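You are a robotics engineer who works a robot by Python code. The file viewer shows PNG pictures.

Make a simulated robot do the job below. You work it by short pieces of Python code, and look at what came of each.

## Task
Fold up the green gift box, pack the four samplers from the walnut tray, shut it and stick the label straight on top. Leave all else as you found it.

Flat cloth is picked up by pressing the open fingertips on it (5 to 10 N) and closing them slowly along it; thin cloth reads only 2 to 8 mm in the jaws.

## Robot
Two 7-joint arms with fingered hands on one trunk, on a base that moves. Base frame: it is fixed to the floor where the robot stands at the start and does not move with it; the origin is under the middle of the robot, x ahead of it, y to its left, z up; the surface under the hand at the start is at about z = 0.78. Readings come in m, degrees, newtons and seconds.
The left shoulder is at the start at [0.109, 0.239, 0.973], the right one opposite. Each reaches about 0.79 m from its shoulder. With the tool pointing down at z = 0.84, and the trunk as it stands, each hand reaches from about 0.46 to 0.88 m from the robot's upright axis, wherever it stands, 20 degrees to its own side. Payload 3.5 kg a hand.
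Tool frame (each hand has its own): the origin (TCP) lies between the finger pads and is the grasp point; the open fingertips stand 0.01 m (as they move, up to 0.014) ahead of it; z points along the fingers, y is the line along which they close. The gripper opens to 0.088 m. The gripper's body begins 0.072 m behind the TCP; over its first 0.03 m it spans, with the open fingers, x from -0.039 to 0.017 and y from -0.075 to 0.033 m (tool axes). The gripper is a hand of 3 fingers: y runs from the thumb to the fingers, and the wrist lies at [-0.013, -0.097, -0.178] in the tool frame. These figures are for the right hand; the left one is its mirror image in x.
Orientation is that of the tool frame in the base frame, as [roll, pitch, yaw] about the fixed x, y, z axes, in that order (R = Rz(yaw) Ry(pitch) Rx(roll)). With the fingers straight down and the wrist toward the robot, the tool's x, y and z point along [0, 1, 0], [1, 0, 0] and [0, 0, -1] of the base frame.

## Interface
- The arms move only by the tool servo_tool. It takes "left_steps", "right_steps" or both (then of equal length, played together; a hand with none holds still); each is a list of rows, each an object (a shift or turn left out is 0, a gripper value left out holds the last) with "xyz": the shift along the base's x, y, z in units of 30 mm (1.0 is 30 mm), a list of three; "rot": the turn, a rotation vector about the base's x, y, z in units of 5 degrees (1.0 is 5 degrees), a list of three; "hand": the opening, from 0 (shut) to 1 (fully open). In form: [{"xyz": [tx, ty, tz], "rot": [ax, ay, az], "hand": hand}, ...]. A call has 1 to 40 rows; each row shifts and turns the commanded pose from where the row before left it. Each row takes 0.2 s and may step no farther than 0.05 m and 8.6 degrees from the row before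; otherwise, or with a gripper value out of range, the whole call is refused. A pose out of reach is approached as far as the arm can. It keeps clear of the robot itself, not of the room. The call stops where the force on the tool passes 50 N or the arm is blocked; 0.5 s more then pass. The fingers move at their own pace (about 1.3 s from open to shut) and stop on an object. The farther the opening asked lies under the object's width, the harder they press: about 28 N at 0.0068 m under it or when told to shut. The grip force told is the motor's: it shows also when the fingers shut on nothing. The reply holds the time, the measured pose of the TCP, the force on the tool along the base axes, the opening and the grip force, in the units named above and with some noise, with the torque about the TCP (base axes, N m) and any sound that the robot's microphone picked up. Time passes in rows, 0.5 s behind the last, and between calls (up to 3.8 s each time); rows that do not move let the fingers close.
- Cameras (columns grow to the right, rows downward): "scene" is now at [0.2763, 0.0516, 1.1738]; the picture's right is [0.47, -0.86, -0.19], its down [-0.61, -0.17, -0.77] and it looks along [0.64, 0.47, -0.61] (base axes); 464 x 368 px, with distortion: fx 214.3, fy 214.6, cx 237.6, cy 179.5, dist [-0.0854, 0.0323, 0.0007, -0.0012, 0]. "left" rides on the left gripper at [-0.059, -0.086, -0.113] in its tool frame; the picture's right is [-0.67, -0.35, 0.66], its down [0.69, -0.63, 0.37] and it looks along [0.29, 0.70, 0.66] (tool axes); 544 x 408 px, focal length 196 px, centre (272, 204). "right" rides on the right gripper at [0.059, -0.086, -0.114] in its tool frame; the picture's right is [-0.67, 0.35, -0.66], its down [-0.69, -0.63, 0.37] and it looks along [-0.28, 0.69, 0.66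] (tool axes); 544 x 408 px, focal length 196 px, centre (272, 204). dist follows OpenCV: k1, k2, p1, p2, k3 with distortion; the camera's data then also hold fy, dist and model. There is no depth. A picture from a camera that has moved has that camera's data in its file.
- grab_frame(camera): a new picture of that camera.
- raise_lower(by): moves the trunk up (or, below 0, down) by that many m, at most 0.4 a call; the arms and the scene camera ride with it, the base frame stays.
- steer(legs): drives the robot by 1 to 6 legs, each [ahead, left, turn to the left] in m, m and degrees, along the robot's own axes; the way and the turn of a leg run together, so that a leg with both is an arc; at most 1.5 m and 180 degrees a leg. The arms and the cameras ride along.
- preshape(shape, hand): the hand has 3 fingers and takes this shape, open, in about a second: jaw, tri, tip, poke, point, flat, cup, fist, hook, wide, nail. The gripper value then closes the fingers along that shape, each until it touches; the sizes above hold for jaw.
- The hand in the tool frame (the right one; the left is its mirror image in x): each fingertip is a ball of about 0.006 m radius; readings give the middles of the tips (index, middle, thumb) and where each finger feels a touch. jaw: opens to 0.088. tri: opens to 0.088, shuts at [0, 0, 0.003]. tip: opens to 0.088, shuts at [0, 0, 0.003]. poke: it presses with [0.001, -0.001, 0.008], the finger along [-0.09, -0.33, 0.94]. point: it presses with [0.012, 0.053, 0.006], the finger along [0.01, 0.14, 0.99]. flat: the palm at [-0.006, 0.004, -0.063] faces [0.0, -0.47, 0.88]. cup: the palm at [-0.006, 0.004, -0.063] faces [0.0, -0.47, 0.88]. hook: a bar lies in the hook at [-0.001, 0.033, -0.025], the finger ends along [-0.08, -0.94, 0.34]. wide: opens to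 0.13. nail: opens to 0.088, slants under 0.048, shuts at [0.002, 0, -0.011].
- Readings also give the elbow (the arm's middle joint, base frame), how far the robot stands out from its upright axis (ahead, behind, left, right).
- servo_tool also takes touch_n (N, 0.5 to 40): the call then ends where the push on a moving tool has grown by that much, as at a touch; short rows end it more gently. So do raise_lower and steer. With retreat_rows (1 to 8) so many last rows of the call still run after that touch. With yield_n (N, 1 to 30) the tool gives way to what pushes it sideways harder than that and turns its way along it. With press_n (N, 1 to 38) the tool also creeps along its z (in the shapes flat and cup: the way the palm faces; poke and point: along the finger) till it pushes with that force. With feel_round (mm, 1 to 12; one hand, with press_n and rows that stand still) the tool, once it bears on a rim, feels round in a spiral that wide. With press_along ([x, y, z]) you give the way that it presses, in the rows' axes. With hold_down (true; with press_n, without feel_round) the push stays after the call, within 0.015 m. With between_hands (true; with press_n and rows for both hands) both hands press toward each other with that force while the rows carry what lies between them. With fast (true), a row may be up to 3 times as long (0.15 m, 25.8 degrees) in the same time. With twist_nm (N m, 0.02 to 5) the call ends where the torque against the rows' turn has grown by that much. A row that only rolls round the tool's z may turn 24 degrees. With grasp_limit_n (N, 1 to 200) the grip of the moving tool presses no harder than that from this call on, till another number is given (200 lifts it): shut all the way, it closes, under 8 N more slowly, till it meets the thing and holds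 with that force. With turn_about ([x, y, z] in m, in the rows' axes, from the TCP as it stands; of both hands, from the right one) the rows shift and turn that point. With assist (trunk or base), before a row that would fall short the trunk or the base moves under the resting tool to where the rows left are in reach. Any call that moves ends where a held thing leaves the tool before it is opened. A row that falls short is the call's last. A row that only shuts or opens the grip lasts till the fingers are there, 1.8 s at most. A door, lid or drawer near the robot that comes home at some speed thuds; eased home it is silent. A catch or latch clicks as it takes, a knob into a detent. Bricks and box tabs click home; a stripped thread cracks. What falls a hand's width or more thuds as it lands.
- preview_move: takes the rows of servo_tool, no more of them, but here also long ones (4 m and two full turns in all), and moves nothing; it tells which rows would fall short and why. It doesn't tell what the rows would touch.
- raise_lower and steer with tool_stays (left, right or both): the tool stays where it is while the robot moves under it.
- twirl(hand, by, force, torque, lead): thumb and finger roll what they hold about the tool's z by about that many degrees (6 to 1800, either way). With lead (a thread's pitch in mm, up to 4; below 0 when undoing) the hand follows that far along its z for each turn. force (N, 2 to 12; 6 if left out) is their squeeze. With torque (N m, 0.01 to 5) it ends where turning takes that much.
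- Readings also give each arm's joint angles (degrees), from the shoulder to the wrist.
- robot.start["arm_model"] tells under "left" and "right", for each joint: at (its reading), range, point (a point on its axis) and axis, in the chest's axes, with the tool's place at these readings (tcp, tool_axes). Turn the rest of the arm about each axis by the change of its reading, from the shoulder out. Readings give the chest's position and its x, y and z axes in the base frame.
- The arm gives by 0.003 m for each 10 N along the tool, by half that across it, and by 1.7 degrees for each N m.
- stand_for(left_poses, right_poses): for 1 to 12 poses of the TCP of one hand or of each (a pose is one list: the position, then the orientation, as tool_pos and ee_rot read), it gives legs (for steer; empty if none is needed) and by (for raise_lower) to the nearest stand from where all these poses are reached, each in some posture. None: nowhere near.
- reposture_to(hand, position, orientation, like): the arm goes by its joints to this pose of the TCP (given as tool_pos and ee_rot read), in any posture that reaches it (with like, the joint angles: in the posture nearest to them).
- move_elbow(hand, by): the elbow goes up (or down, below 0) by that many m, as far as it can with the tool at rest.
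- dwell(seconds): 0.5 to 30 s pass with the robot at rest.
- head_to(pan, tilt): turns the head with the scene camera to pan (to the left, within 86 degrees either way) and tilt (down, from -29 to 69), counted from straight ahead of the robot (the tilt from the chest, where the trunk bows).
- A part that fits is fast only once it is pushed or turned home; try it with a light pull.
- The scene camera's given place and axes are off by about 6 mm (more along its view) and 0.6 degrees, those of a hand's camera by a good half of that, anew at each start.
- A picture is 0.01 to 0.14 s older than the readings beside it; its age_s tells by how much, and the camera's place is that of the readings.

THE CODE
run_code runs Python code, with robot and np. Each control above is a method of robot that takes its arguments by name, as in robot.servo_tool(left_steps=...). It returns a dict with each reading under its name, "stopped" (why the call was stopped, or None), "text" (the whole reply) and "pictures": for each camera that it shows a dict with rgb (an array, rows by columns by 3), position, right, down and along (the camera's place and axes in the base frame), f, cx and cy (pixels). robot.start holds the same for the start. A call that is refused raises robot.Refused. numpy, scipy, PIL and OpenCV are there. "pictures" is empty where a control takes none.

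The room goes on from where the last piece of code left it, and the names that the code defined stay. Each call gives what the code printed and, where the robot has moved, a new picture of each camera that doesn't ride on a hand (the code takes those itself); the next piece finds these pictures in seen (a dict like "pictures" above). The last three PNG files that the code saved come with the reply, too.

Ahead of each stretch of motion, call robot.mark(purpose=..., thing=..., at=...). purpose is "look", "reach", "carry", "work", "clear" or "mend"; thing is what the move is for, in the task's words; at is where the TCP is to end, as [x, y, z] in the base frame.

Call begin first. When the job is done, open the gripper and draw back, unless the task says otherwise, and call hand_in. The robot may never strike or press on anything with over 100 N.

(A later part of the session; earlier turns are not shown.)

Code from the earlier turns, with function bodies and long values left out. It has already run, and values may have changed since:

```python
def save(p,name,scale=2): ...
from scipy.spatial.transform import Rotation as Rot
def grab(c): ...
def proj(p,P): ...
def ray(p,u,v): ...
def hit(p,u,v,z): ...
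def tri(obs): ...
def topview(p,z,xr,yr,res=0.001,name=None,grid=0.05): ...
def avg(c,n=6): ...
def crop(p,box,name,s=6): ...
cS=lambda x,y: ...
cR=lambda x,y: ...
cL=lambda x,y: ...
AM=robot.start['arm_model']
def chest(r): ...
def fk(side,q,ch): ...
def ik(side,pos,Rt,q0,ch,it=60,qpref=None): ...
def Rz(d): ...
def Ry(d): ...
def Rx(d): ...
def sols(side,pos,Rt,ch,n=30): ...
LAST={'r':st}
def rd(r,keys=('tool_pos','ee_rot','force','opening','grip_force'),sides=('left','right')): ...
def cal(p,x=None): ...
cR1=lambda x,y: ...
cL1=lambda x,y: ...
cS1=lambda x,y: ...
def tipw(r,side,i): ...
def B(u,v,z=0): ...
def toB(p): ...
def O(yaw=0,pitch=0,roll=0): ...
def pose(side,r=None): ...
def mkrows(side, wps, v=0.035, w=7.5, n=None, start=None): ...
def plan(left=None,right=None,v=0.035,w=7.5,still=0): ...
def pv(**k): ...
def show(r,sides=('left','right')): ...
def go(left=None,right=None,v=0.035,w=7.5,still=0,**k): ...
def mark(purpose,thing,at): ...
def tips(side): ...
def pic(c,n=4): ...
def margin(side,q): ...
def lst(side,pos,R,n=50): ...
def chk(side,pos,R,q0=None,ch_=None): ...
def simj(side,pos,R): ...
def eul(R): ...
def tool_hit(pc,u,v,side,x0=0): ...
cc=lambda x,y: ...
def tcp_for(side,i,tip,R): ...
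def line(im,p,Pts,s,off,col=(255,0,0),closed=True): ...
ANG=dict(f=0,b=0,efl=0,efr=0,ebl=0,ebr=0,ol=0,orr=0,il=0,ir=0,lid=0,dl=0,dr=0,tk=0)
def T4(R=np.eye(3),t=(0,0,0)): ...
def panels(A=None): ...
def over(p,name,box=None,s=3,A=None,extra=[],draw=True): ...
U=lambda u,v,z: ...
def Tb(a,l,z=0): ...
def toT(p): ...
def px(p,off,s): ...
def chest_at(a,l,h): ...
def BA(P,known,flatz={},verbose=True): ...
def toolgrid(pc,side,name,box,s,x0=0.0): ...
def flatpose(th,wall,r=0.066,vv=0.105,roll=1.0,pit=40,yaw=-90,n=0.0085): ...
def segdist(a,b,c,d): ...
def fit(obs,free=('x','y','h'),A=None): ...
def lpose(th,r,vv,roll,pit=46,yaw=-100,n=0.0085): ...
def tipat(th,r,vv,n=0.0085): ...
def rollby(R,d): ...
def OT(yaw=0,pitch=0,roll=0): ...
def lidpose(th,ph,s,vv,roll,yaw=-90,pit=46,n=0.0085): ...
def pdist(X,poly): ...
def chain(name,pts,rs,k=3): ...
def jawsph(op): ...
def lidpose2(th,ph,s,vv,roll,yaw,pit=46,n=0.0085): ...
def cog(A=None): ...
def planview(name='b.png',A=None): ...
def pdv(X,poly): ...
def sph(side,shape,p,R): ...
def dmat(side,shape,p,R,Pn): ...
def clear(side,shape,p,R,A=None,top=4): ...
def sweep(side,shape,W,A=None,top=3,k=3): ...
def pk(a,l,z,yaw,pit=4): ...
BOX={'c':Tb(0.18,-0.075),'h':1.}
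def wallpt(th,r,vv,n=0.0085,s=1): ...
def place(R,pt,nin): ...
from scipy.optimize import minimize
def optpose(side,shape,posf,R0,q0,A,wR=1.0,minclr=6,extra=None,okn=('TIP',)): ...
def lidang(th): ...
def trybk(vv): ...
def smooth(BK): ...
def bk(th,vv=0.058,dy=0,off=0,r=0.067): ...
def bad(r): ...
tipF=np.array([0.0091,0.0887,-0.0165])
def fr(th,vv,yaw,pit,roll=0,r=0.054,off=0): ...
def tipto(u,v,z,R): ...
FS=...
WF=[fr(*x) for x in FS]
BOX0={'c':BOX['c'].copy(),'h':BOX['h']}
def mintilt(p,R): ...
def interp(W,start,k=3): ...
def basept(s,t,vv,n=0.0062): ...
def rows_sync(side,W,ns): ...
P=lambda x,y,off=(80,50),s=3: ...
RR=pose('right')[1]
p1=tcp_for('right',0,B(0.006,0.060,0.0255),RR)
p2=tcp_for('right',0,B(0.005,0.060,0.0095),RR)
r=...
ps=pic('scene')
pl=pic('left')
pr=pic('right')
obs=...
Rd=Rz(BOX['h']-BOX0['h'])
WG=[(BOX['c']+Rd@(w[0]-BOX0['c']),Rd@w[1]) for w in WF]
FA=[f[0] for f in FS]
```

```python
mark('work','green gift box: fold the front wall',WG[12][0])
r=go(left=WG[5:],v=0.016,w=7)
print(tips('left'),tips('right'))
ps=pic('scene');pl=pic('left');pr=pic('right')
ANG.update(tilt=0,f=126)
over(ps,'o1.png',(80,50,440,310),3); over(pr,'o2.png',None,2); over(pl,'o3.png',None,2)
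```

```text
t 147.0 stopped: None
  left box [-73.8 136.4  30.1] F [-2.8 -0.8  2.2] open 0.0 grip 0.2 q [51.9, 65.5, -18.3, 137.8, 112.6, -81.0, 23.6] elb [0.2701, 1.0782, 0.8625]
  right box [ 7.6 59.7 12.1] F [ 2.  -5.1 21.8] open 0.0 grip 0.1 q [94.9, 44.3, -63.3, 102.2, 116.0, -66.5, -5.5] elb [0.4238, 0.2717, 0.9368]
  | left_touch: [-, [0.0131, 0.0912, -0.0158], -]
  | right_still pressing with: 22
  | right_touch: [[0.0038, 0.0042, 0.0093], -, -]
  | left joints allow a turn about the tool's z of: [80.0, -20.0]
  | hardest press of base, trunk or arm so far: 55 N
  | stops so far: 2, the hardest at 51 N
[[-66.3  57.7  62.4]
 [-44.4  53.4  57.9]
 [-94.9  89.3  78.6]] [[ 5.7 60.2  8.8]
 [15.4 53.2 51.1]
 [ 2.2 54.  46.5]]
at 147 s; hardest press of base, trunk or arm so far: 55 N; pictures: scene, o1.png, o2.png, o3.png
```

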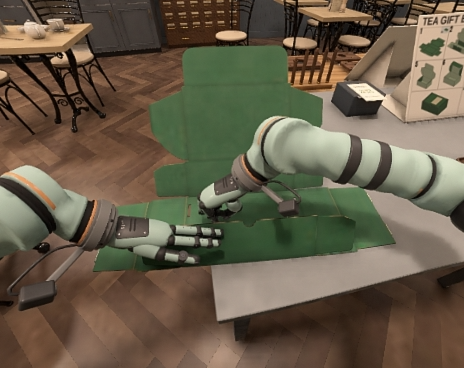

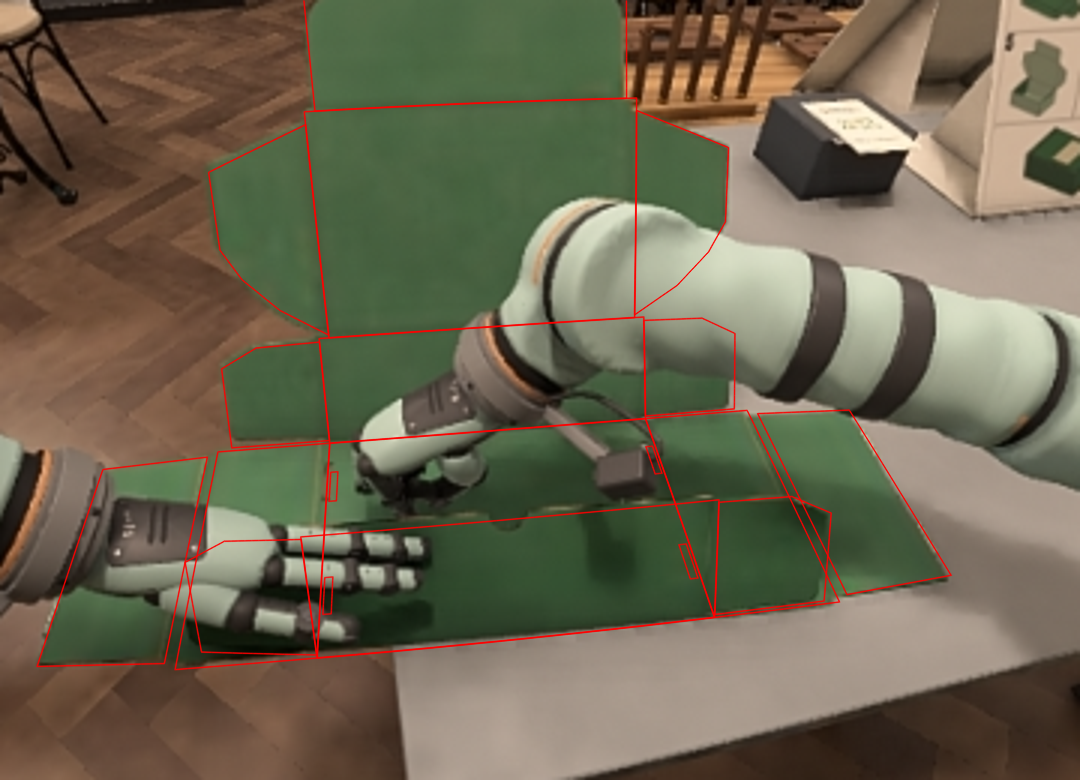

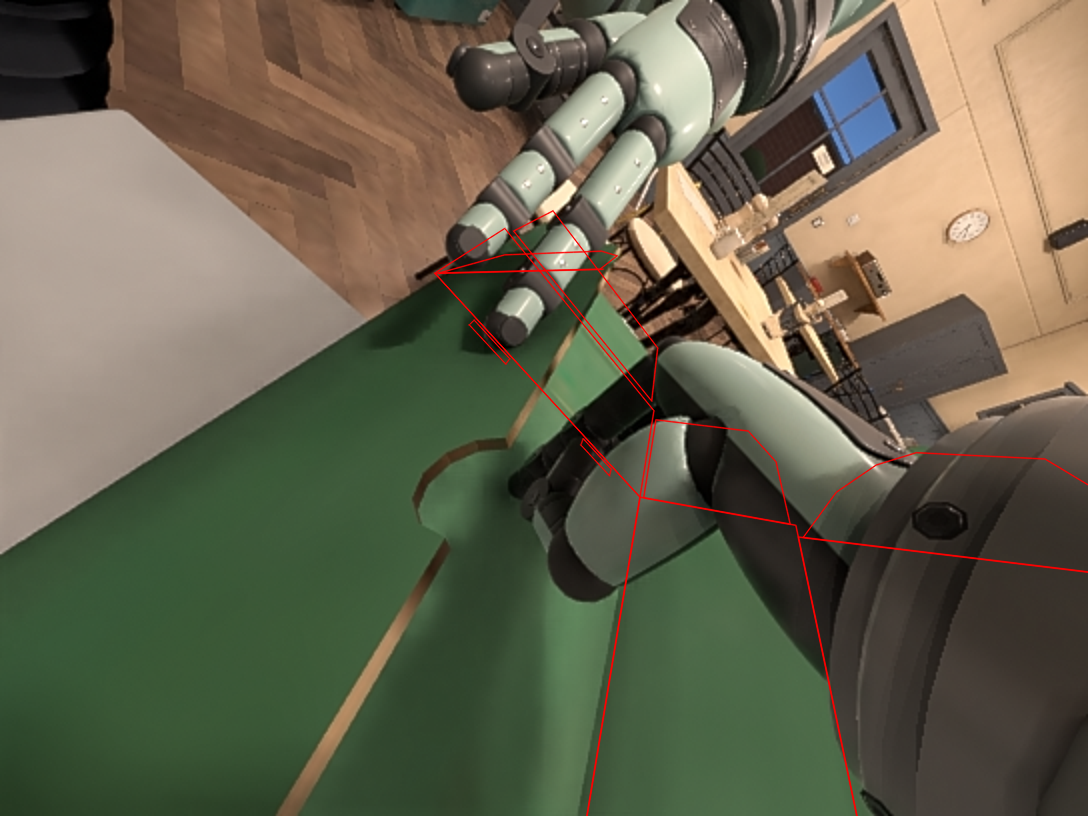

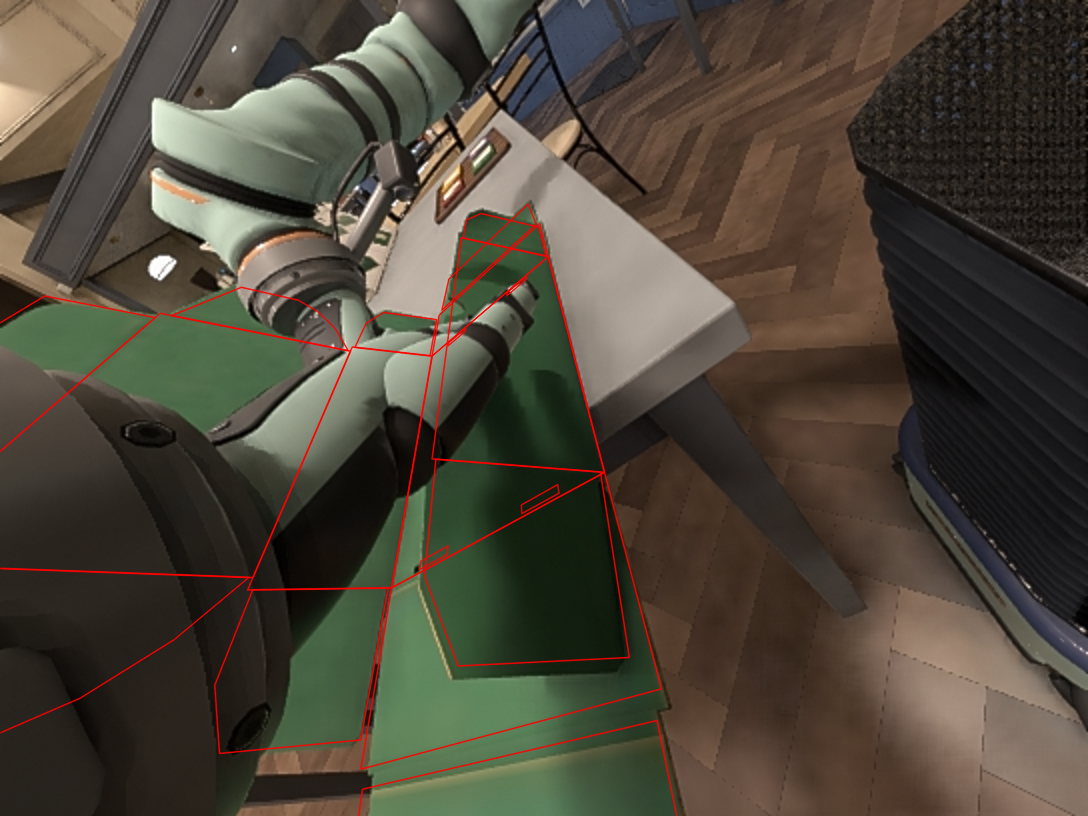

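```python
pL,RL=pose('left')
def wang(side='left',i=1):
    t=tips(side)[i]; r_=np.hypot(t[2]-1.8,-78-t[0]); return np.degrees(np.arctan2(t[2]-1.8,-78-t[0])+np.arcsin(7/r_)),r_
print(wang())
tgt=pL+U(0.0075,0,-0.0068)
mark('work','green gift box: set the front crease',tgt)
r=go(left=[(tgt,RL)],v=0.004,touch_n=4,still=0)
print(tips('left'),wang())
for s in (0.6,2,2,0.6):
    r=robot.dwell(seconds=s); LAST['r']=r
    F=Rz(BOX['h']).T@np.array(r.get('left_mean force',r['left_force'])); print(r['time_s'],np.round(F,2),np.round(np.linalg.norm(F),2),np.round(wang(),1))
ps=pic('scene')
over(ps,'o1.png',(130,30,350,210),5,{'f':135})
```

```text
(np.float64(127.06373710853002), np.float64(65.39243075463705))
t 148.1 stopped: None
  left box [-65.6 136.7  23.8] F [-2.3  0.1  2.7] open 0.0 grip 0.1 q [51.2, 64.7, -18.8, 136.2, 111.9, -80.8, 21.7] elb [0.2697, 1.0756, 0.8607]
  right box [ 7.6 59.8 12.1] F [ 1.5 -6.2 21.9] open 0.0 grip 0.0 q [94.9, 44.3, -63.3, 102.2, 116.0, -66.5, -5.5] elb [0.4238, 0.2717, 0.9368]
  | left_touch: [-, [0.0121, 0.0896, -0.0146], -]
  | right_still pressing with: 22
  | right_touch: [[0.0044, 0.0043, 0.0089], -, -]
  | left joints allow a turn about the tool's z of: [80.0, -20.0]
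  | hardest press of base, trunk or arm so far: 55 N
  | stops so far: 2, the hardest at 51 N
[[-57.7  58.1  56.2]
 [-36.8  54.2  50.6]
 [-86.5  89.6  72.3]] (np.float64(136.46564667956855), np.float64(63.86610994886099))
148.7 [-2.33 -0.05  1.38] 2.71 [135.3  64.1]
150.7 [-2.37  0.39  2.84] 3.72 [136.1  62.8]
152.7 [-1.87 -0.31  3.1 ] 3.63 [136.4  62.5]
153.3 [-1.64  0.48  3.4 ] 3.8 [136.3  62.7]
at 153 s; hardest press of base, trunk or arm so far: 55 N; pictures: scene, o1.png
```

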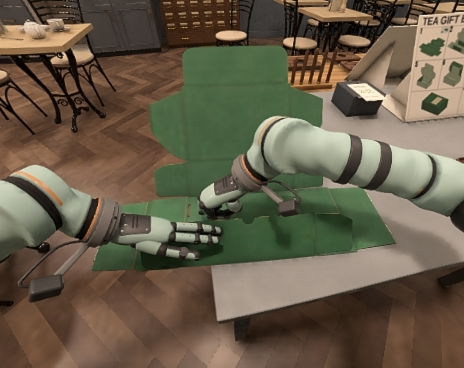

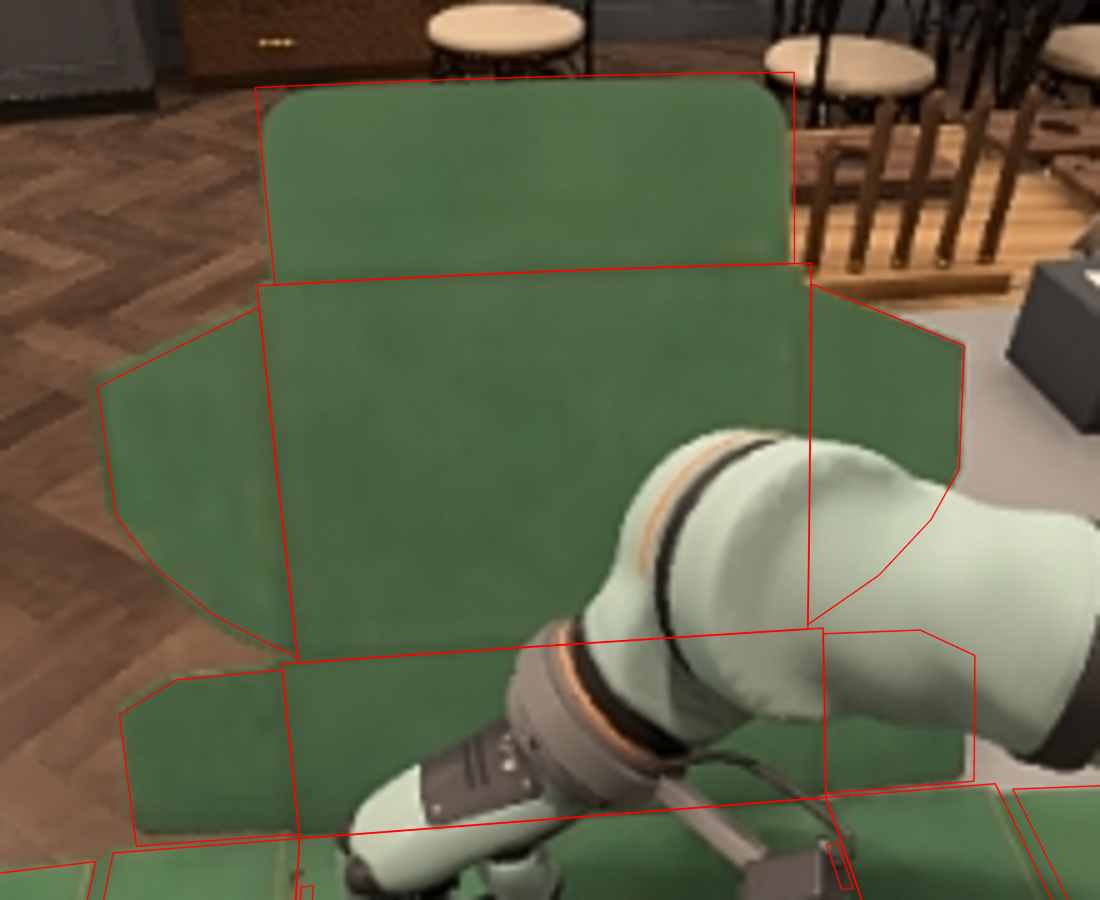

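```python
pR,RR=pose('right')
for th in (136,140,145,150): print(th,clear('right','poke',pR,RR,{'f':th},5))
def hh(sl,pl_,Rl,sr,pr_,Rr):
    n1,X1,r1=sph('left',sl,pl_,Rl); n2,X2,r2=sph('right',sr,pr_,Rr)
    d=np.linalg.norm(X1[:,None]-X2[None],axis=2)*1000-r1[:,None]-r2[None]
    i,j=np.unravel_index(d.argmin(),d.shape); return '%s~%s:%.0f'%(n1[i],n2[j],d[i,j])
def frame(n,A=None):
    Pn=panels(A)[n]; return Pn
def earpt(nm,wa,e,rho,h,n=0.0075):
    # nm like 'efl'; wa wall angle; e ear angle; returns finger-centre point on outer face and inward normal (world)
    sg=-1 if nm[1]=='f' else 1; s=1 if nm[2]=='l' else -1
    w=np.radians(wa); ee=np.radians(e)
    a=np.array([sg*np.cos(w),0,np.sin(w)]); nw=np.array([-sg*np.sin(w),0,np.cos(w)]); vv=np.array([0,s,0.])
    d=vv*np.cos(ee)+nw*np.sin(ee); nin=-vv*np.sin(ee)+nw*np.cos(ee)
    p=np.array([sg*0.078,s*0.118,0.002])+a*h+d*rho-nin*n
    return B(*p),U(*nin)
pL,RL=pose('left')
Rb=Rz(BOX['h']).T@RL
print('finger dir',np.round(Rb@np.array([0,.77,.64]),2),'palm',np.round(Rb@np.array([0,-.64,.77]),2))
print(AM['left']['range'])
```

```text
136 idxTIP-base:-0 idxTIP-table:2 idx0-base:10 idx0-table:12 thb1-f:14
140 idxTIP-base:-0 idxTIP-table:2 idx0-base:10 thb1-f:11 thb0-f:11
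145 idxTIP-base:-0 idxTIP-table:2 thbTIP-f:6 thb0-f:6 thb1-f:7
150 idxTIP-base:-0 idxTIP-table:2 thbTIP-f:4 thb0-f:4 thb1-f:5
finger dir [ 0.12 -0.84 -0.53] palm [-0.19  0.5  -0.84]
[[-66.0, 170.0], [-23.0, 147.0], [-147.0, 147.0], [2.0, 144.0], [-164.0, 164.0], [-164.0, 164.0], [-172.0, 172.0]]
at 153 s; hardest press of base, trunk or arm so far: 55 N; pictures: none, as the robot has not moved
```

```python
TIPS={'flat':[np.array([0.0091,0.0887,-0.0165]),np.array([-0.0094,0.0816,-0.0209])]}
def tiploc(side,shape):
    if shape=='flat': T=[t.copy() for t in TIPS['flat']]; m=[1,1,1] if side=='left' else [-1,1,1]
    elif shape=='poke': T=[np.array([0.001,0.002,0.003])]; m=[1,1,1]
    else:
        h=(shape*44+6)/1000; T=[np.array([0.009,h,0.003]),np.array([-0.005,h,0.003])]; m=[1,1,1] if side=='left' else [-1,1,1]
        if shape<0.05: T.append(np.array([0,-h,0.002]))
    return [t*m for t in T]
def touchpos(side,shape,R,pt,nin):
    T=np.array([R@t for t in tiploc(side,shape)]); d=T@nin
    w=np.exp((d-d.max())/0.003); w/=w.sum(); c=w@T
    return pt-c-nin*(d.max()-c@nin)
def opt2(side,shape,posf,R0,q0,A,other=None,wR=1.0,minclr=6,touch=(),extra=None,maxfev=90,elbz=None):
    Pn=panels(A); ch_=chest(LAST['r'])
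    if other: n2,X2,r2=sph(*other)
    def cost(x,ret=False):
        R=Rot.from_rotvec(x).as_matrix()@R0; p=posf(R); q,e=ik(side,p,R,q0,ch_,25)
        nm,out=dmat(side,shape,p,R,Pn); tip=np.array([n.endswith('TIP') for n in nm]); near=np.array([n in('mid0','idx0','thb0') for n in nm])
        c=wR*(x@x)+e*300+max(0,15-margin(side,q))**2*0.003
        for k,d in out.items():
            if k in touch: c+=0.01*(np.maximum(0,np.where(tip,-1,np.where(near,2,minclr))-d)**2).sum()
            else: c+=0.01*(np.maximum(0,minclr*1.5-d)**2).sum()
        if other:
            n1,X1,r1=sph(side,shape,p,R); d=np.linalg.norm(X1[:,None]-X2[None],axis=2)*1000-r1[:,None]-r2[None]
            c+=0.01*max(0,18-d.min())**2
        if extra: c+=extra(p,R,q)
        return (p,R,q,e) if ret else c
    s=minimize(cost,np.zeros(3),method='Nelder-Mead',options=dict(maxfev=maxfev,initial_simplex=np.vstack([np.zeros(3),np.eye(3)*0.12]),xatol=0.01,fatol=0.003))
    return cost(s.x,True)+(s.fun,)
def desc(R):
    Rb=Rz(BOX['h']).T@R; return 'z%s y%s'%(np.round(Rb[:,2],2),np.round(Rb[:,1],2))
oth=('right','poke',pR,RR)
q=np.array(LAST['r']['left_joint angles']); R=RL.copy(); WE=[];AE=[]
for th,vv,r_ in [(112,0.075,0.056),(92,0.108,0.044)]:
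    pt,nin=wallpt(th,r_,vv,s=-1); A={'f':th,'efl':0}
    p,R,q,e,c=opt2('left','flat',lambda R:touchpos('left','flat',R,pt,nin),R,q,A,oth,touch=('f','efl'))
    WE.append((p,R));AE.append(A);print(th,np.round(toB(p)*1000),np.round(q).astype(int),'e%.3f'%e,desc(R),clear('left','flat',p,R,A,3),hh('flat',p,R,'poke',pR,RR))
for wa,e_ in [(84,0),(88,22),(88,45),(82,68),(77,90),(73,110),(71,130)]:
    pt,nin=earpt('efl',wa,e_,0.050,0.030); A={'f':wa,'efl':e_}
    p,R,q,e,c=opt2('left','flat',lambda R:touchpos('left','flat',R,pt,nin),R,q,A,oth,touch=('efl',))
    WE.append((p,R));AE.append(A);print(wa,e_,np.round(toB(p)*1000),np.round(q).astype(int),'e%.3f'%e,desc(R),clear('left','flat',p,R,A,3),hh('flat',p,R,'poke',pR,RR))
```

```text
112 [-82. 161.  36.] [ 54  69 -19 131 131 -86  12] e0.000 z[-0.2  -0.09 -0.98] y[ 0.06 -0.99  0.08] midTIP-f:3 mid0-f:4 mid1-f:6 mid0~idxroot:46
92 [-116.  175.   -6.] [ 14  57   4 137 124 -69 -12] e0.000 z[-0.13 -0.5  -0.86] y[ 0.22 -0.86  0.46] midTIP-f:3 mid0-efl:3 mid0-f:4 midTIP~idx1:76
84 0 [-118.  232.  -26.] [  3  56  12 130 140 -76 -28] e0.000 z[-0.13 -0.54 -0.83] y[ 0.2  -0.83  0.51] mid0-efl:2 midTIP-efl:2 mid1-efl:12 midTIP~idx1:115
88 22 [-97. 231. -25.] [  7  56  11 127 139 -76 -28] e0.000 z[-0.12 -0.55 -0.83] y[ 0.22 -0.83  0.52] midTIP-efl:2 mid0-efl:7 mid1-efl:21 midTIP~idx1:100
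88 45 [-80. 222. -25.] [ 11  56   8 125 137 -74 -27] e0.000 z[-0.11 -0.55 -0.83] y[ 0.23 -0.83  0.52] midTIP-efl:2 mid0-efl:11 idxTIP-efl:19 midTIP~idx1:83
82 68 [-70. 206. -20.] [ 15  56   5 125 134 -72 -25] e0.000 z[-0.11 -0.56 -0.82] y[ 0.23 -0.82  0.53] midTIP-efl:2 mid0-efl:13 idxTIP-efl:14 midTIP~idx1:65
77 90 [-65. 187. -16.] [ 18  55   2 125 131 -70 -22] e0.000 z[-0.11 -0.56 -0.82] y[ 0.23 -0.82  0.53] midTIP-efl:1 idxTIP-efl:7 mid0-efl:14 midTIP~idx1:46
73 110 [-60. 167. -16.] [ 22  54  -2 125 127 -68 -20] e0.000 z[-0.11 -0.56 -0.82] y[ 0.23 -0.82  0.53] idxTIP-efl:1 midTIP-efl:2 flange-il:10 midTIP~idx1:28
71 130 [-60. 150. -17.] [ 25  53  -6 126 124 -67 -17] e0.000 z[-0.12 -0.55 -0.83] y[ 0.21 -0.83  0.52] idxTIP-efl:1 midTIP-efl:7 flange-il:9 midTIP~idx1:20
at 153 s; hardest press of base, trunk or arm so far: 55 N; pictures: none, as the robot has not moved
```

```python
Re=O(-80,20,0); Re=Rot.from_rotvec(np.radians(0)*(Re@np.array([0,.77,.64]))).as_matrix()@Re
WE=[];AE=[]
for (th,vv,r_),R in zip([(112,0.075,0.056),(92,0.108,0.044)],[Rot.from_rotvec(0.3*Rot.from_matrix(Re@RL.T).as_rotvec()).as_matrix()@RL, O(-76,19)]):
    R=Rz(4)@R
    pt,nin=wallpt(th,r_,vv,s=-1); WE.append((touchpos('left','flat',R,pt,nin),R)); AE.append({'f':th,'efl':0})
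for wa,e_,yw in [(84,0,-76),(88,22,-78),(88,45,-80),(82,68,-83),(77,90,-86),(73,110,-90),(71,130,-94)]:
    R=O(yw,20); pt,nin=earpt('efl',wa,e_,0.050,0.030); WE.append((touchpos('left','flat',R,pt,nin),R)); AE.append({'f':wa,'efl':e_})
sweep('left','flat',WE,AE,4,1)
print([hh('flat',p,R,'poke',pR,RR) for p,R in WE])
pv=robot.preview_move(**plan(left=WE,v=0.022)); print(pv['text'][:600])
```

```text
0 1.0 [ 38  68  -9 142 107 -75  22] e0.019 elb [-0.    0.47  0.07] midTIP-f:3 mid0-f:7 mid1-f:14 mid1-efl:16
1 1.0 [ 11  64   7 142 100 -64   6] e0.064 elb [-0.1   0.5   0.05] midTIP-f:3 mid0-efl:6 mid0-f:6 midTIP-efl:7
2 1.0 [ -3  62  20 142 120 -67 -20] e0.000 elb [-0.16  0.52  0.06] midTIP-efl:2 mid0-efl:3 mid1-efl:13 idxTIP-efl:21
3 1.0 [  3  65  16 137 123 -68 -22] e0.000 elb [-0.13  0.51  0.06] midTIP-efl:2 mid0-efl:8 idxTIP-efl:21 mid1-efl:21
4 1.0 [ 11  66  10 133 124 -69 -23] e0.000 elb [-0.1   0.51  0.06] midTIP-efl:2 mid0-efl:11 idxTIP-efl:19 midTIP-ol:24
5 1.0 [ 19  67   4 130 126 -70 -23] e0.000 elb [-0.07  0.5   0.06] midTIP-efl:2 mid0-efl:13 idxTIP-efl:14 idx0-efl:25
6 1.0 [ 26  67  -2 128 126 -71 -22] e0.000 elb [-0.04  0.49  0.06] midTIP-efl:1 idxTIP-efl:8 mid0-efl:13 idx0-efl:19
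7 1.0 [ 33  66  -8 125 128 -73 -22] e0.000 elb [-0.02  0.48  0.06] midTIP-efl:1 idxTIP-efl:3 mid0-efl:13 idx0-efl:14
8 1.0 [ 40  63 -13 123 128 -75 -22] e0.000 elb [0.   0.46 0.05] idxTIP-efl:1 midTIP-efl:5 idx0-efl:11 mid0-efl:15
['midTIP~idxroot:49', 'midTIP~idx1:76', 'midTIP~idx1:115', 'midTIP~idx1:100', 'midTIP~idx1:83', 'midTIP~idx1:65', 'midTIP~idx1:46', 'midTIP~idx1:31', 'midTIP~idx1:22']
left hand would fall short: row 2, 3, 4 (row 2: joint 4 at its end (1 is at the shoulder); short by 0.004 m and 1.0 degrees; another posture of the arm reaches the last pose; with assist the robot looks for a place from which the rows are in reach)
left fingertips at the last pose, as now bent (base frame): [[0.428, 0.68, 0.823], [0.448, 0.673, 0.82], [0.403, 0.717, 0.829]]
at 153 s; hardest press of base, trunk or arm so far: 55 N; pictures: scene
```

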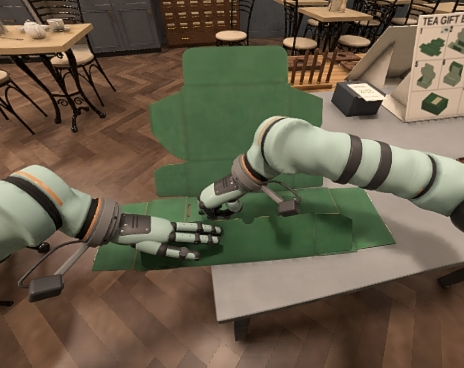

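```python
WE=[];AE=[]
for (th,vv,r_),R in zip([(112,0.075,0.056),(92,0.108,0.044)],[O(-87,12,0),O(-84,22)]):
    if th==112: R=Rot.from_rotvec(0.45*Rot.from_matrix(O(-85,22)@RL.T).as_rotvec()).as_matrix()@RL; R=Rz(-7)@R
    pt,nin=wallpt(th,r_,vv,s=-1); WE.append((touchpos('left','flat',R,pt,nin),R)); AE.append({'f':th,'efl':0})
for wa,e_,yw in [(84,0,-81),(88,22,-81),(88,45,-82),(82,68,-84),(77,90,-87),(73,110,-90),(71,130,-94)]:
    R=O(yw,22); pt,nin=earpt('efl',wa,e_,0.050,0.030); WE.append((touchpos('left','flat',R,pt,nin),R)); AE.append({'f':wa,'efl':e_})
sweep('left','flat',WE[:4],AE,4,1)
pv=robot.preview_move(**plan(left=WE,v=0.022)); print(pv['text'][:300])
if 'short' not in pv['text'].split('\n')[0] or 'no row' in pv['text']:
    mark('work','green gift box: fold the left front ear in',WE[-1][0])
    r=go(left=WE,v=0.022)
    print(tips('left'),tips('right'))
    ps=pic('scene');pl=pic('left');pr=pic('right')
    ANG.update(f=71,efl=130)
    over(ps,'o1.png',(80,130,360,310),4); over(pr,'o2.png',None,2); over(pl,'o3.png',None,2)
```

```text
0 1.0 [ 40  64 -10 134 122 -79   0] e0.000 elb [0.   0.46 0.06] midTIP-f:3 mid0-f:4 mid1-f:6 mid1-efl:8
1 1.0 [ 17  60   5 140 118 -72 -12] e0.000 elb [-0.08  0.49  0.03] midTIP-f:3 mid0-efl:3 mid0-f:4 mid1-efl:4
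2 1.0 [  1  59  18 138 126 -74 -25] e0.000 elb [-0.15  0.51  0.04] midTIP-efl:2 mid0-efl:2 mid1-efl:12 idxTIP-efl:21
3 1.0 [  6  61  15 134 127 -74 -25] e0.000 elb [-0.12  0.5   0.04] midTIP-efl:2 mid0-efl:7 mid1-efl:21 idxTIP-efl:22
every row is in reach
left fingertips at the last pose, as now bent (base frame): [[0.428, 0.68, 0.822], [0.448, 0.673, 0.82], [0.402, 0.717, 0.828]]
t 157.2 stopped: None
  left box [-35.1 164.4  -5.5] F [0.4 0.3 0.6] open 0.0808 grip 0.1 q [37.0, 57.5, -8.5, 122.4, 127.6, -80.9, -20.0] elb [0.2259, 1.0742, 0.808]
  right box [ 7.5 60.2 12.1] F [ 0.  -5.6 21.4] open 0.0 grip 0.1 q [94.8, 44.3, -63.3, 102.2, 115.9, -66.4, -5.5] elb [0.4229, 0.2726, 0.9366]
  | left_touch: [[-0.0144, 0.0864, -0.0197], -, -]
  | right_still pressing with: 22
  | right_touch: [[0.0032, 0.0045, 0.0091], -, -]
  | left joints allow a turn about the tool's z of: [230.0, -60.0]
  | hardest press of base, trunk or arm so far: 55 N
  | stops so far: 2, the hardest at 51 N
[[-48.9  97.5  42.9]
 [-31.1  87.9  39.3]
 [-70.9 136.8  49. ]] [[ 5.2 61.6  8.8]
 [15.3 53.7 51.1]
 [ 2.2 54.5 46.5]]
at 158 s; hardest press of base, trunk or arm so far: 55 N; pictures: scene, o1.png, o2.png, o3.png
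```

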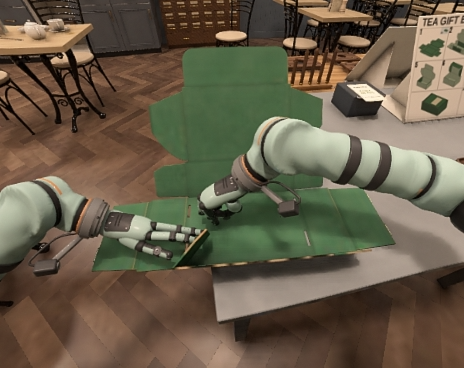

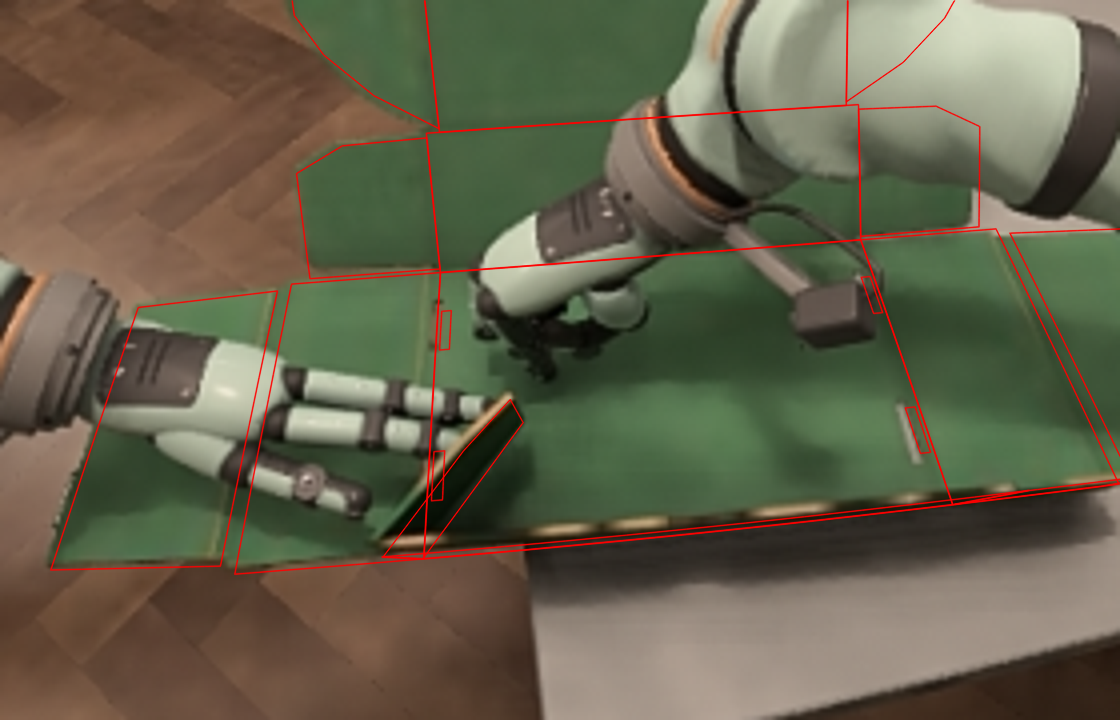

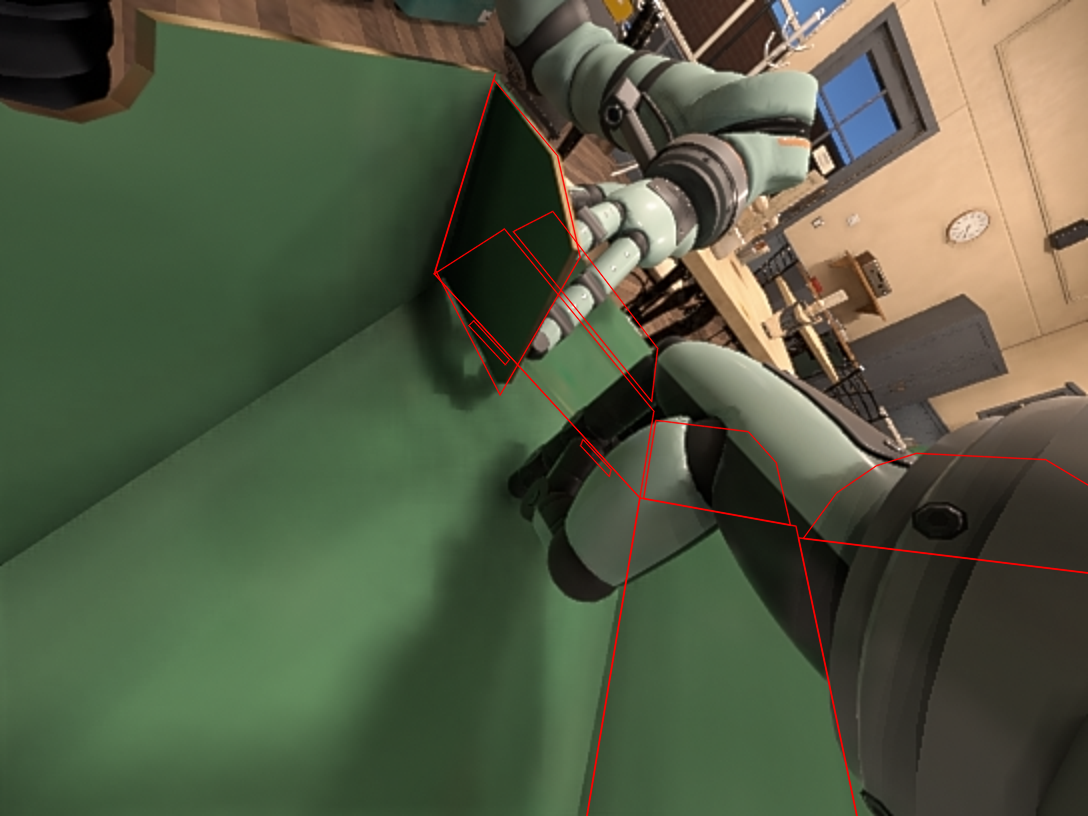

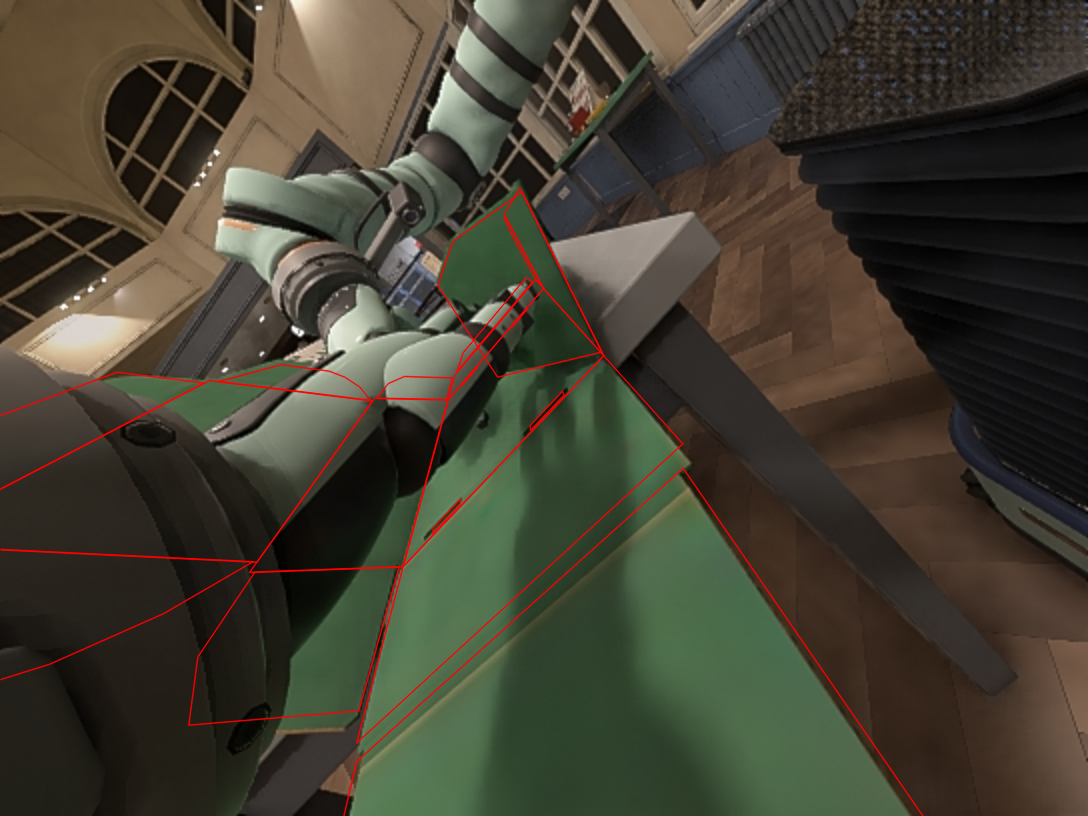

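```python
ANG.update(f=74,efl=70,b=52)
q=np.array(LAST['r']['left_joint angles']); R=O(-100,28); WB=[];AB=[]
pR,RR=pose('right'); oth=('right','poke',pR,RR)
for wa,e_,rho,h in [(52,0,0.034,0.054),(70,3,0.034,0.054),(88,10,0.036,0.052),(90,30,0.046,0.040),(90,52,0.05,0.034),(88,72,0.05,0.032),(86,92,0.05,0.032),(85,110,0.05,0.032),(85,126,0.05,0.032)]:
    pt,nin=earpt('ebl',wa,e_,rho,h); A={'b':wa,'ebl':e_}
    p,R,q,e,c=opt2('left','flat',lambda R:touchpos('left','flat',R,pt,nin),R,q,A,oth,touch=('ebl',),wR=2)
    WB.append((p,R));AB.append(A);print(wa,e_,np.round(toB(p)*1000),np.round(q).astype(int),'e%.3f'%e,desc(R),clear('left','flat',p,R,A,4),hh('flat',p,R,'poke',pR,RR),'| R:',clear('right','poke',pR,RR,A,4).split(' ')[-1])
for b_ in (70,80,90,95): 
    nm,out=dmat('right','poke',pR,RR,panels({'b':b_})); print(b_,{k:(nm[out[k].argmin()],round(out[k].min())) for k in ('b','lid','tk','dr','dl')})
```

```text
52 0 [145. 204. -21.] [  63   45  -14   60  152 -109  -53] e0.000 z[ 0.   -0.57 -0.82] y[-0.24 -0.8   0.55] thbTIP-ebl:-1 idxTIP-ebl:2 idx0-ebl:2 idx1-ebl:3 idxTIP~mid1:112 | R: idx0-table:12
70 3 [132. 205.  -9.] [  59   47  -12   70  150 -105  -52] e0.000 z[ 0.04 -0.56 -0.83] y[-0.24 -0.81  0.53] thbTIP-ebl:-1 idxTIP-ebl:2 idx0-ebl:3 idx1-ebl:6 idxTIP~mid1:99 | R: idx0-table:12
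88 10 [111. 208.  -5.] [  55   49  -10   78  149 -102  -50] e0.000 z[ 0.05 -0.55 -0.84] y[-0.24 -0.82  0.52] idxTIP-ebl:2 thbTIP-ebl:2 idx0-ebl:5 idx1-ebl:11 idxTIP~mid1:86 | R: idx0-base:10
90 30 [ 92. 216. -16.] [  50   51   -9   82  149 -101  -51] e0.000 z[ 0.05 -0.54 -0.84] y[-0.25 -0.82  0.51] idxTIP-ebl:2 idx0-ebl:9 midTIP-ebl:10 mid0-ebl:17 midTIP~mid1:81 | R: wrist-tk:7
90 52 [ 67. 214. -23.] [ 46  51  -7  89 148 -98 -50] e0.000 z[ 0.04 -0.54 -0.84] y[-0.26 -0.82  0.51] idxTIP-ebl:2 midTIP-ebl:2 idx0-ebl:12 mid0-ebl:13 midTIP~mid1:66 | R: wrist-tk:7
88 72 [ 51. 205. -25.] [ 43  51  -7  94 146 -96 -50] e0.000 z[ 0.04 -0.54 -0.84] y[-0.26 -0.82  0.51] midTIP-ebl:1 idxTIP-ebl:8 thbroot-il:12 thb1-il:12 midTIP~mid1:52 | R: idx0-base:10
86 92 [ 45. 189. -24.] [ 43  50  -7  96 143 -93 -48] e0.000 z[ 0.04 -0.54 -0.84] y[-0.26 -0.82  0.51] midTIP-ebl:2 thbroot-il:13 thb1-il:13 mid0-ebl:14 midTIP~mid1:34 | R: idx0-base:10
85 110 [ 46. 173. -23.] [ 44  48  -9  97 141 -92 -47] e0.000 z[ 0.04 -0.54 -0.84] y[-0.26 -0.82  0.51] midTIP-ebl:2 flange-il:12 mid0-ebl:12 thbroot-il:14 midTIP~mid1:20 | R: wrist-lid:7
85 126 [ 51. 160. -23.] [ 46  47 -10  96 139 -91 -47] e0.000 z[ 0.04 -0.54 -0.84] y[-0.26 -0.82  0.51] midTIP-ebl:2 mid0-ebl:10 cam-il:10 flange-il:11 midTIP~mid1:13 | R: mid0-ebl:4
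70 {'b': ('flange', 61), 'lid': ('wrist', 52), 'tk': ('wrist', 70), 'dr': ('wrist', 68), 'dl': ('midroot', 85)}
80 {'b': ('flange', 48), 'lid': ('wrist', 22), 'tk': ('wrist', 38), 'dr': ('wrist', 43), 'dl': ('midroot', 72)}
90 {'b': ('flange', 37), 'lid': ('wrist', -9), 'tk': ('wrist', 7), 'dr': ('wrist', 21), 'dl': ('midroot', 60)}
95 {'b': ('flange', 33), 'lid': ('wrist', -26), 'tk': ('wrist', -6), 'dr': ('wrist', 12), 'dl': ('midroot', 53)}
at 158 s; hardest press of base, trunk or arm so far: 55 N; pictures: none, as the robot has not moved
```

```python
Rk=WB[2][1]; WB=[];AB=[]
for wa,e_,rho,h in [(52,0,0.034,0.054),(67,3,0.034,0.054),(82,10,0.036,0.052),(83,30,0.046,0.040),(83,52,0.05,0.034),(83,72,0.05,0.032),(83,92,0.05,0.032),(83,108,0.05,0.032),(83,123,0.048,0.032)]:
    pt,nin=earpt('ebl',wa,e_,rho,h); R=Rk if e_<50 else Rk@Rx(0)
    if e_>=50: R=Rot.from_rotvec(U(1,0,0)*np.radians(min(1,(e_-30)/60)*7)).as_matrix()@Rk
    WB.append((touchpos('left','flat',R,pt,nin),R));AB.append({'b':wa,'ebl':e_})
Rm=O(-97,24)
at=lambda R,u,v,z:(B(u,v,z)-R@tipF,R)
W0=[at(WE[-2][1],-0.020,0.135,0.042),at(Rm,0.015,0.185,0.044),at(Rk,0.085,0.212,0.044),(WB[0][0]+U(0.004,0.050,0),Rk),(WB[0][0]+U(0.007,0.012,-0.003),Rk)]
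A0=[{'efl':85},{},{},{},{}]
sweep('left','flat',W0+WB,A0+AB,3,2)
print([hh('flat',p,R,'poke',pR,RR) for p,R in WB[-3:]])
W=[(p,R,None,0.035) for p,R in W0]+[(p,R,None,0.02) for p,R in WB]
pl_=plan(left=W); print(len(pl_['left_steps'])); pv=robot.preview_move(**pl_); print(pv['text'][:400])
```

```text
0 0.5 [ 33  59  -5 121 130 -81 -23] e0.000 elb [-0.02  0.46  0.03] mid0-efl:-7 idxTIP-efl:-4 idx0-efl:3
0 1.0 [ 29  61   0 120 133 -82 -25] e0.000 elb [-0.03  0.47  0.04] midTIP-efl:5 idxTIP-efl:15 mid0-efl:17
1 0.5 [ 32  61  -1 111 142 -89 -32] e0.000 elb [-0.02  0.47  0.04] midTIP-efl:18 idxTIP-efl:21 mid0-efl:29
1 1.0 [ 36  62  -3 101 150 -97 -37] e0.000 elb [-0.01  0.46  0.05] midTIP-ol:36 idxTIP-ol:37 thbTIP-il:38
2 0.5 [  42   58   -4   89  153 -103  -45] e0.000 elb [0.01 0.44 0.04] thb0-il:31 thbTIP-il:31 thb1-il:33
2 1.0 [  50   54   -6   74  158 -111  -52] e0.000 elb [0.04 0.41 0.04] thb0-il:23 thbTIP-il:24 midTIP-ebl:24
3 0.5 [  56   52   -9   66  157 -113  -53] e0.000 elb [0.06 0.39 0.05] midTIP-ebl:6 mid0-ebl:19 idxTIP-ebl:20
3 1.0 [  63   49  -11   57  156 -115  -55] e0.000 elb [0.09 0.37 0.06] idxTIP-ebl:11 midTIP-ebl:17 idx0-ebl:21
4 0.5 [  63   47  -12   58  153 -113  -55] e0.000 elb [0.09 0.36 0.05] idxTIP-ebl:7 idx0-ebl:9 midTIP-ebl:18
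4 1.0 [  64   46  -12   59  150 -110  -55] e0.000 elb [0.09 0.35 0.05] idx0-ebl:9 idxTIP-ebl:9 thbTIP-ebl:12
5 0.5 [  63   45  -12   62  150 -109  -54] e0.000 elb [0.09 0.35 0.05] thbTIP-ebl:5 idx0-ebl:6 idxTIP-ebl:6
5 1.0 [  62   45  -12   64  149 -107  -54] e0.000 elb [0.09 0.35 0.04] thbTIP-ebl:-1 idx1-ebl:2 idx0-ebl:2
6 0.5 [  61   46  -12   67  149 -106  -52] e0.000 elb [0.08 0.36 0.04] thbTIP-ebl:1 idxTIP-ebl:10 idx0-ebl:11
6 1.0 [  60   47  -11   69  149 -105  -51] e0.000 elb [0.08 0.36 0.04] thbTIP-ebl:-1 idxTIP-ebl:2 idx0-ebl:3
7 0.5 [  58   48  -11   73  149 -104  -51] e0.000 elb [0.07 0.37 0.04] thbTIP-ebl:4 idxTIP-ebl:10 idx0-ebl:14
7 1.0 [  56   49  -10   76  149 -103  -50] e0.000 elb [0.06 0.38 0.04] idxTIP-ebl:2 thbTIP-ebl:2 idx0-ebl:5
8 0.5 [  54   49   -9   79  149 -103  -50] e0.000 elb [0.06 0.39 0.03] idxTIP-ebl:8 idx0-ebl:15 midTIP-ebl:16
8 1.0 [  51   50   -8   81  149 -102  -50] e0.000 elb [0.05 0.39 0.03] idxTIP-ebl:2 idx0-ebl:8 midTIP-ebl:10
9 0.5 [  49   51   -8   85  148 -100  -49] e0.000 elb [0.04 0.4  0.02] idxTIP-ebl:10 midTIP-ebl:11 idx0-ebl:20
9 1.0 [ 47  52  -7  89 147 -99 -48] e0.000 elb [0.03 0.41 0.02] idxTIP-ebl:2 midTIP-ebl:2 idx0-ebl:11
10 0.5 [ 45  52  -7  92 145 -98 -46] e0.000 elb [0.03 0.41 0.02] midTIP-ebl:8 idxTIP-ebl:14 mid0-ebl:20
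10 1.0 [ 44  53  -7  95 144 -96 -45] e0.000 elb [0.02 0.42 0.02] midTIP-ebl:2 idxTIP-ebl:8 mid0-ebl:13
11 0.5 [ 45  53  -8  97 142 -95 -43] e0.000 elb [0.02 0.42 0.02] midTIP-ebl:9 mid0-ebl:21 idxTIP-ebl:22
11 1.0 [ 45  53  -9  99 141 -94 -42] e0.000 elb [0.03 0.42 0.03] midTIP-ebl:2 mid0-ebl:13 idxTIP-ebl:14
12 0.5 [ 46  52  -9  99 140 -94 -41] e0.000 elb [0.03 0.41 0.02] midTIP-ebl:8 mid0-ebl:19 idxTIP-ebl:24
12 1.0 [ 46  52 -10  99 139 -93 -41] e0.000 elb [0.03 0.41 0.02] midTIP-ebl:2 mid0-ebl:12 idxTIP-ebl:18
13 0.5 [ 47  51 -11  99 138 -93 -41] e0.000 elb [0.03 0.41 0.02] midTIP-ebl:8 mid0-ebl:17 thbTIP-efl:19
13 1.0 [ 48  50 -11  98 137 -93 -40] e0.000 elb [0.04 0.4  0.02] midTIP-ebl:2 mid0-ebl:10 thbTIP-efl:18
['midTIP~mid1:35', 'midTIP~mid1:22', 'midTIP~mid1:17']
22
every row is in reach
left fingertips at the last pose, as now bent (base frame): [[0.496, 0.703, 0.822], [0.515, 0.692, 0.814], [0.476, 0.742, 0.815]]
at 158 s; hardest press of base, trunk or arm so far: 55 N; pictures: scene
```

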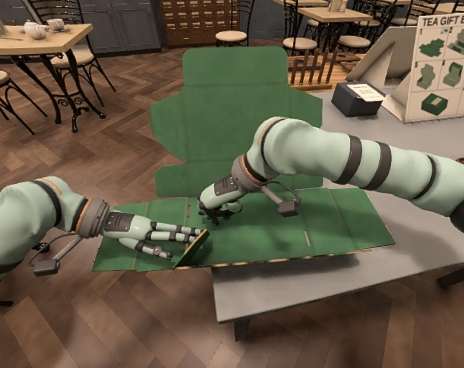

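```python
W0[2]=at(Rk,0.100,0.222,0.044)
mark('reach','green gift box: left back ear',W0[-1][0])
r=go(left=[(p,R,None,0.035) for p,R in W0])
if not bad(r):
    mark('work','green gift box: fold the left back ear in',WB[-1][0])
    r=go(left=[(p,R,None,0.016) for p,R in WB])
print(tips('left'),tips('right'))
ps=pic('scene');pl=pic('left');pr=pic('right')
ANG.update(b=83,ebl=123)
over(ps,'o1.png',(80,0,400,310),3); over(pr,'o2.png',None,2); over(pl,'o3.png',None,2)
```

```text
t 160.3 stopped: None
  left box [153.1 217.3 -22.7] F [2.5 7.  1.5] open 0.0 grip 0.2 q [62.6, 45.3, -11.0, 60.8, 150.7, -110.1, -54.0] elb [0.3354, 0.9984, 0.826]
  right box [ 7.8 61.  11. ] F [-1.4 -5.3 20.8] open 0.0 grip 0.0 q [94.9, 44.3, -63.4, 102.4, 115.9, -66.5, -5.3] elb [0.422, 0.2738, 0.9386]
  | left_touch: [[-0.0105, 0.0874, -0.022], -, -]
  | right_still pressing with: 22
  | right_touch: [[0.0045, 0.002, 0.0075], -, -]
  | left joints allow a turn about the tool's z of: [30.0, -180.0]
  | hardest press of base, trunk or arm so far: 55 N
  | stops so far: 2, the hardest at 51 N
t 163.4 stopped: None
  left box [ 51.7 169.3 -14.3] F [-0.5  0.3  0.8] open 0.0 grip 0.0 q [48.1, 50.2, -10.9, 99.7, 135.9, -92.5, -39.5] elb [0.2776, 1.0344, 0.7975]
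  right box [ 6.1 59.  10.8] F [-1.2 -5.8 21.3] open 0.0 grip 0.1 q [94.8, 44.3, -63.4, 102.3, 115.9, -66.5, -5.5] elb [0.4219, 0.2719, 0.9373]
  | left_touch: [-, [0.01, 0.098, -0.0181], -]
  | right_still pressing with: 22
  | right_touch: [[0.0041, 0.0008, 0.008], [-0.0155, 0.0315, -0.024], -]
  | left joints allow a turn about the tool's z of: [200.0, -140.0]
  | hardest press of base, trunk or arm so far: 55 N
  | stops so far: 2, the hardest at 51 N
[[ 21.1 109.4  35.7]
 [ 36.2  96.4  41.5]
 [  4.8 151.5  35.6]] [[ 4.1 56.7  8.6]
 [13.9 52.6 49.8]
 [ 0.8 53.4 45.2]]
at 163 s; hardest press of base, trunk or arm so far: 55 N; pictures: scene, o1.png, o2.png, o3.png
```

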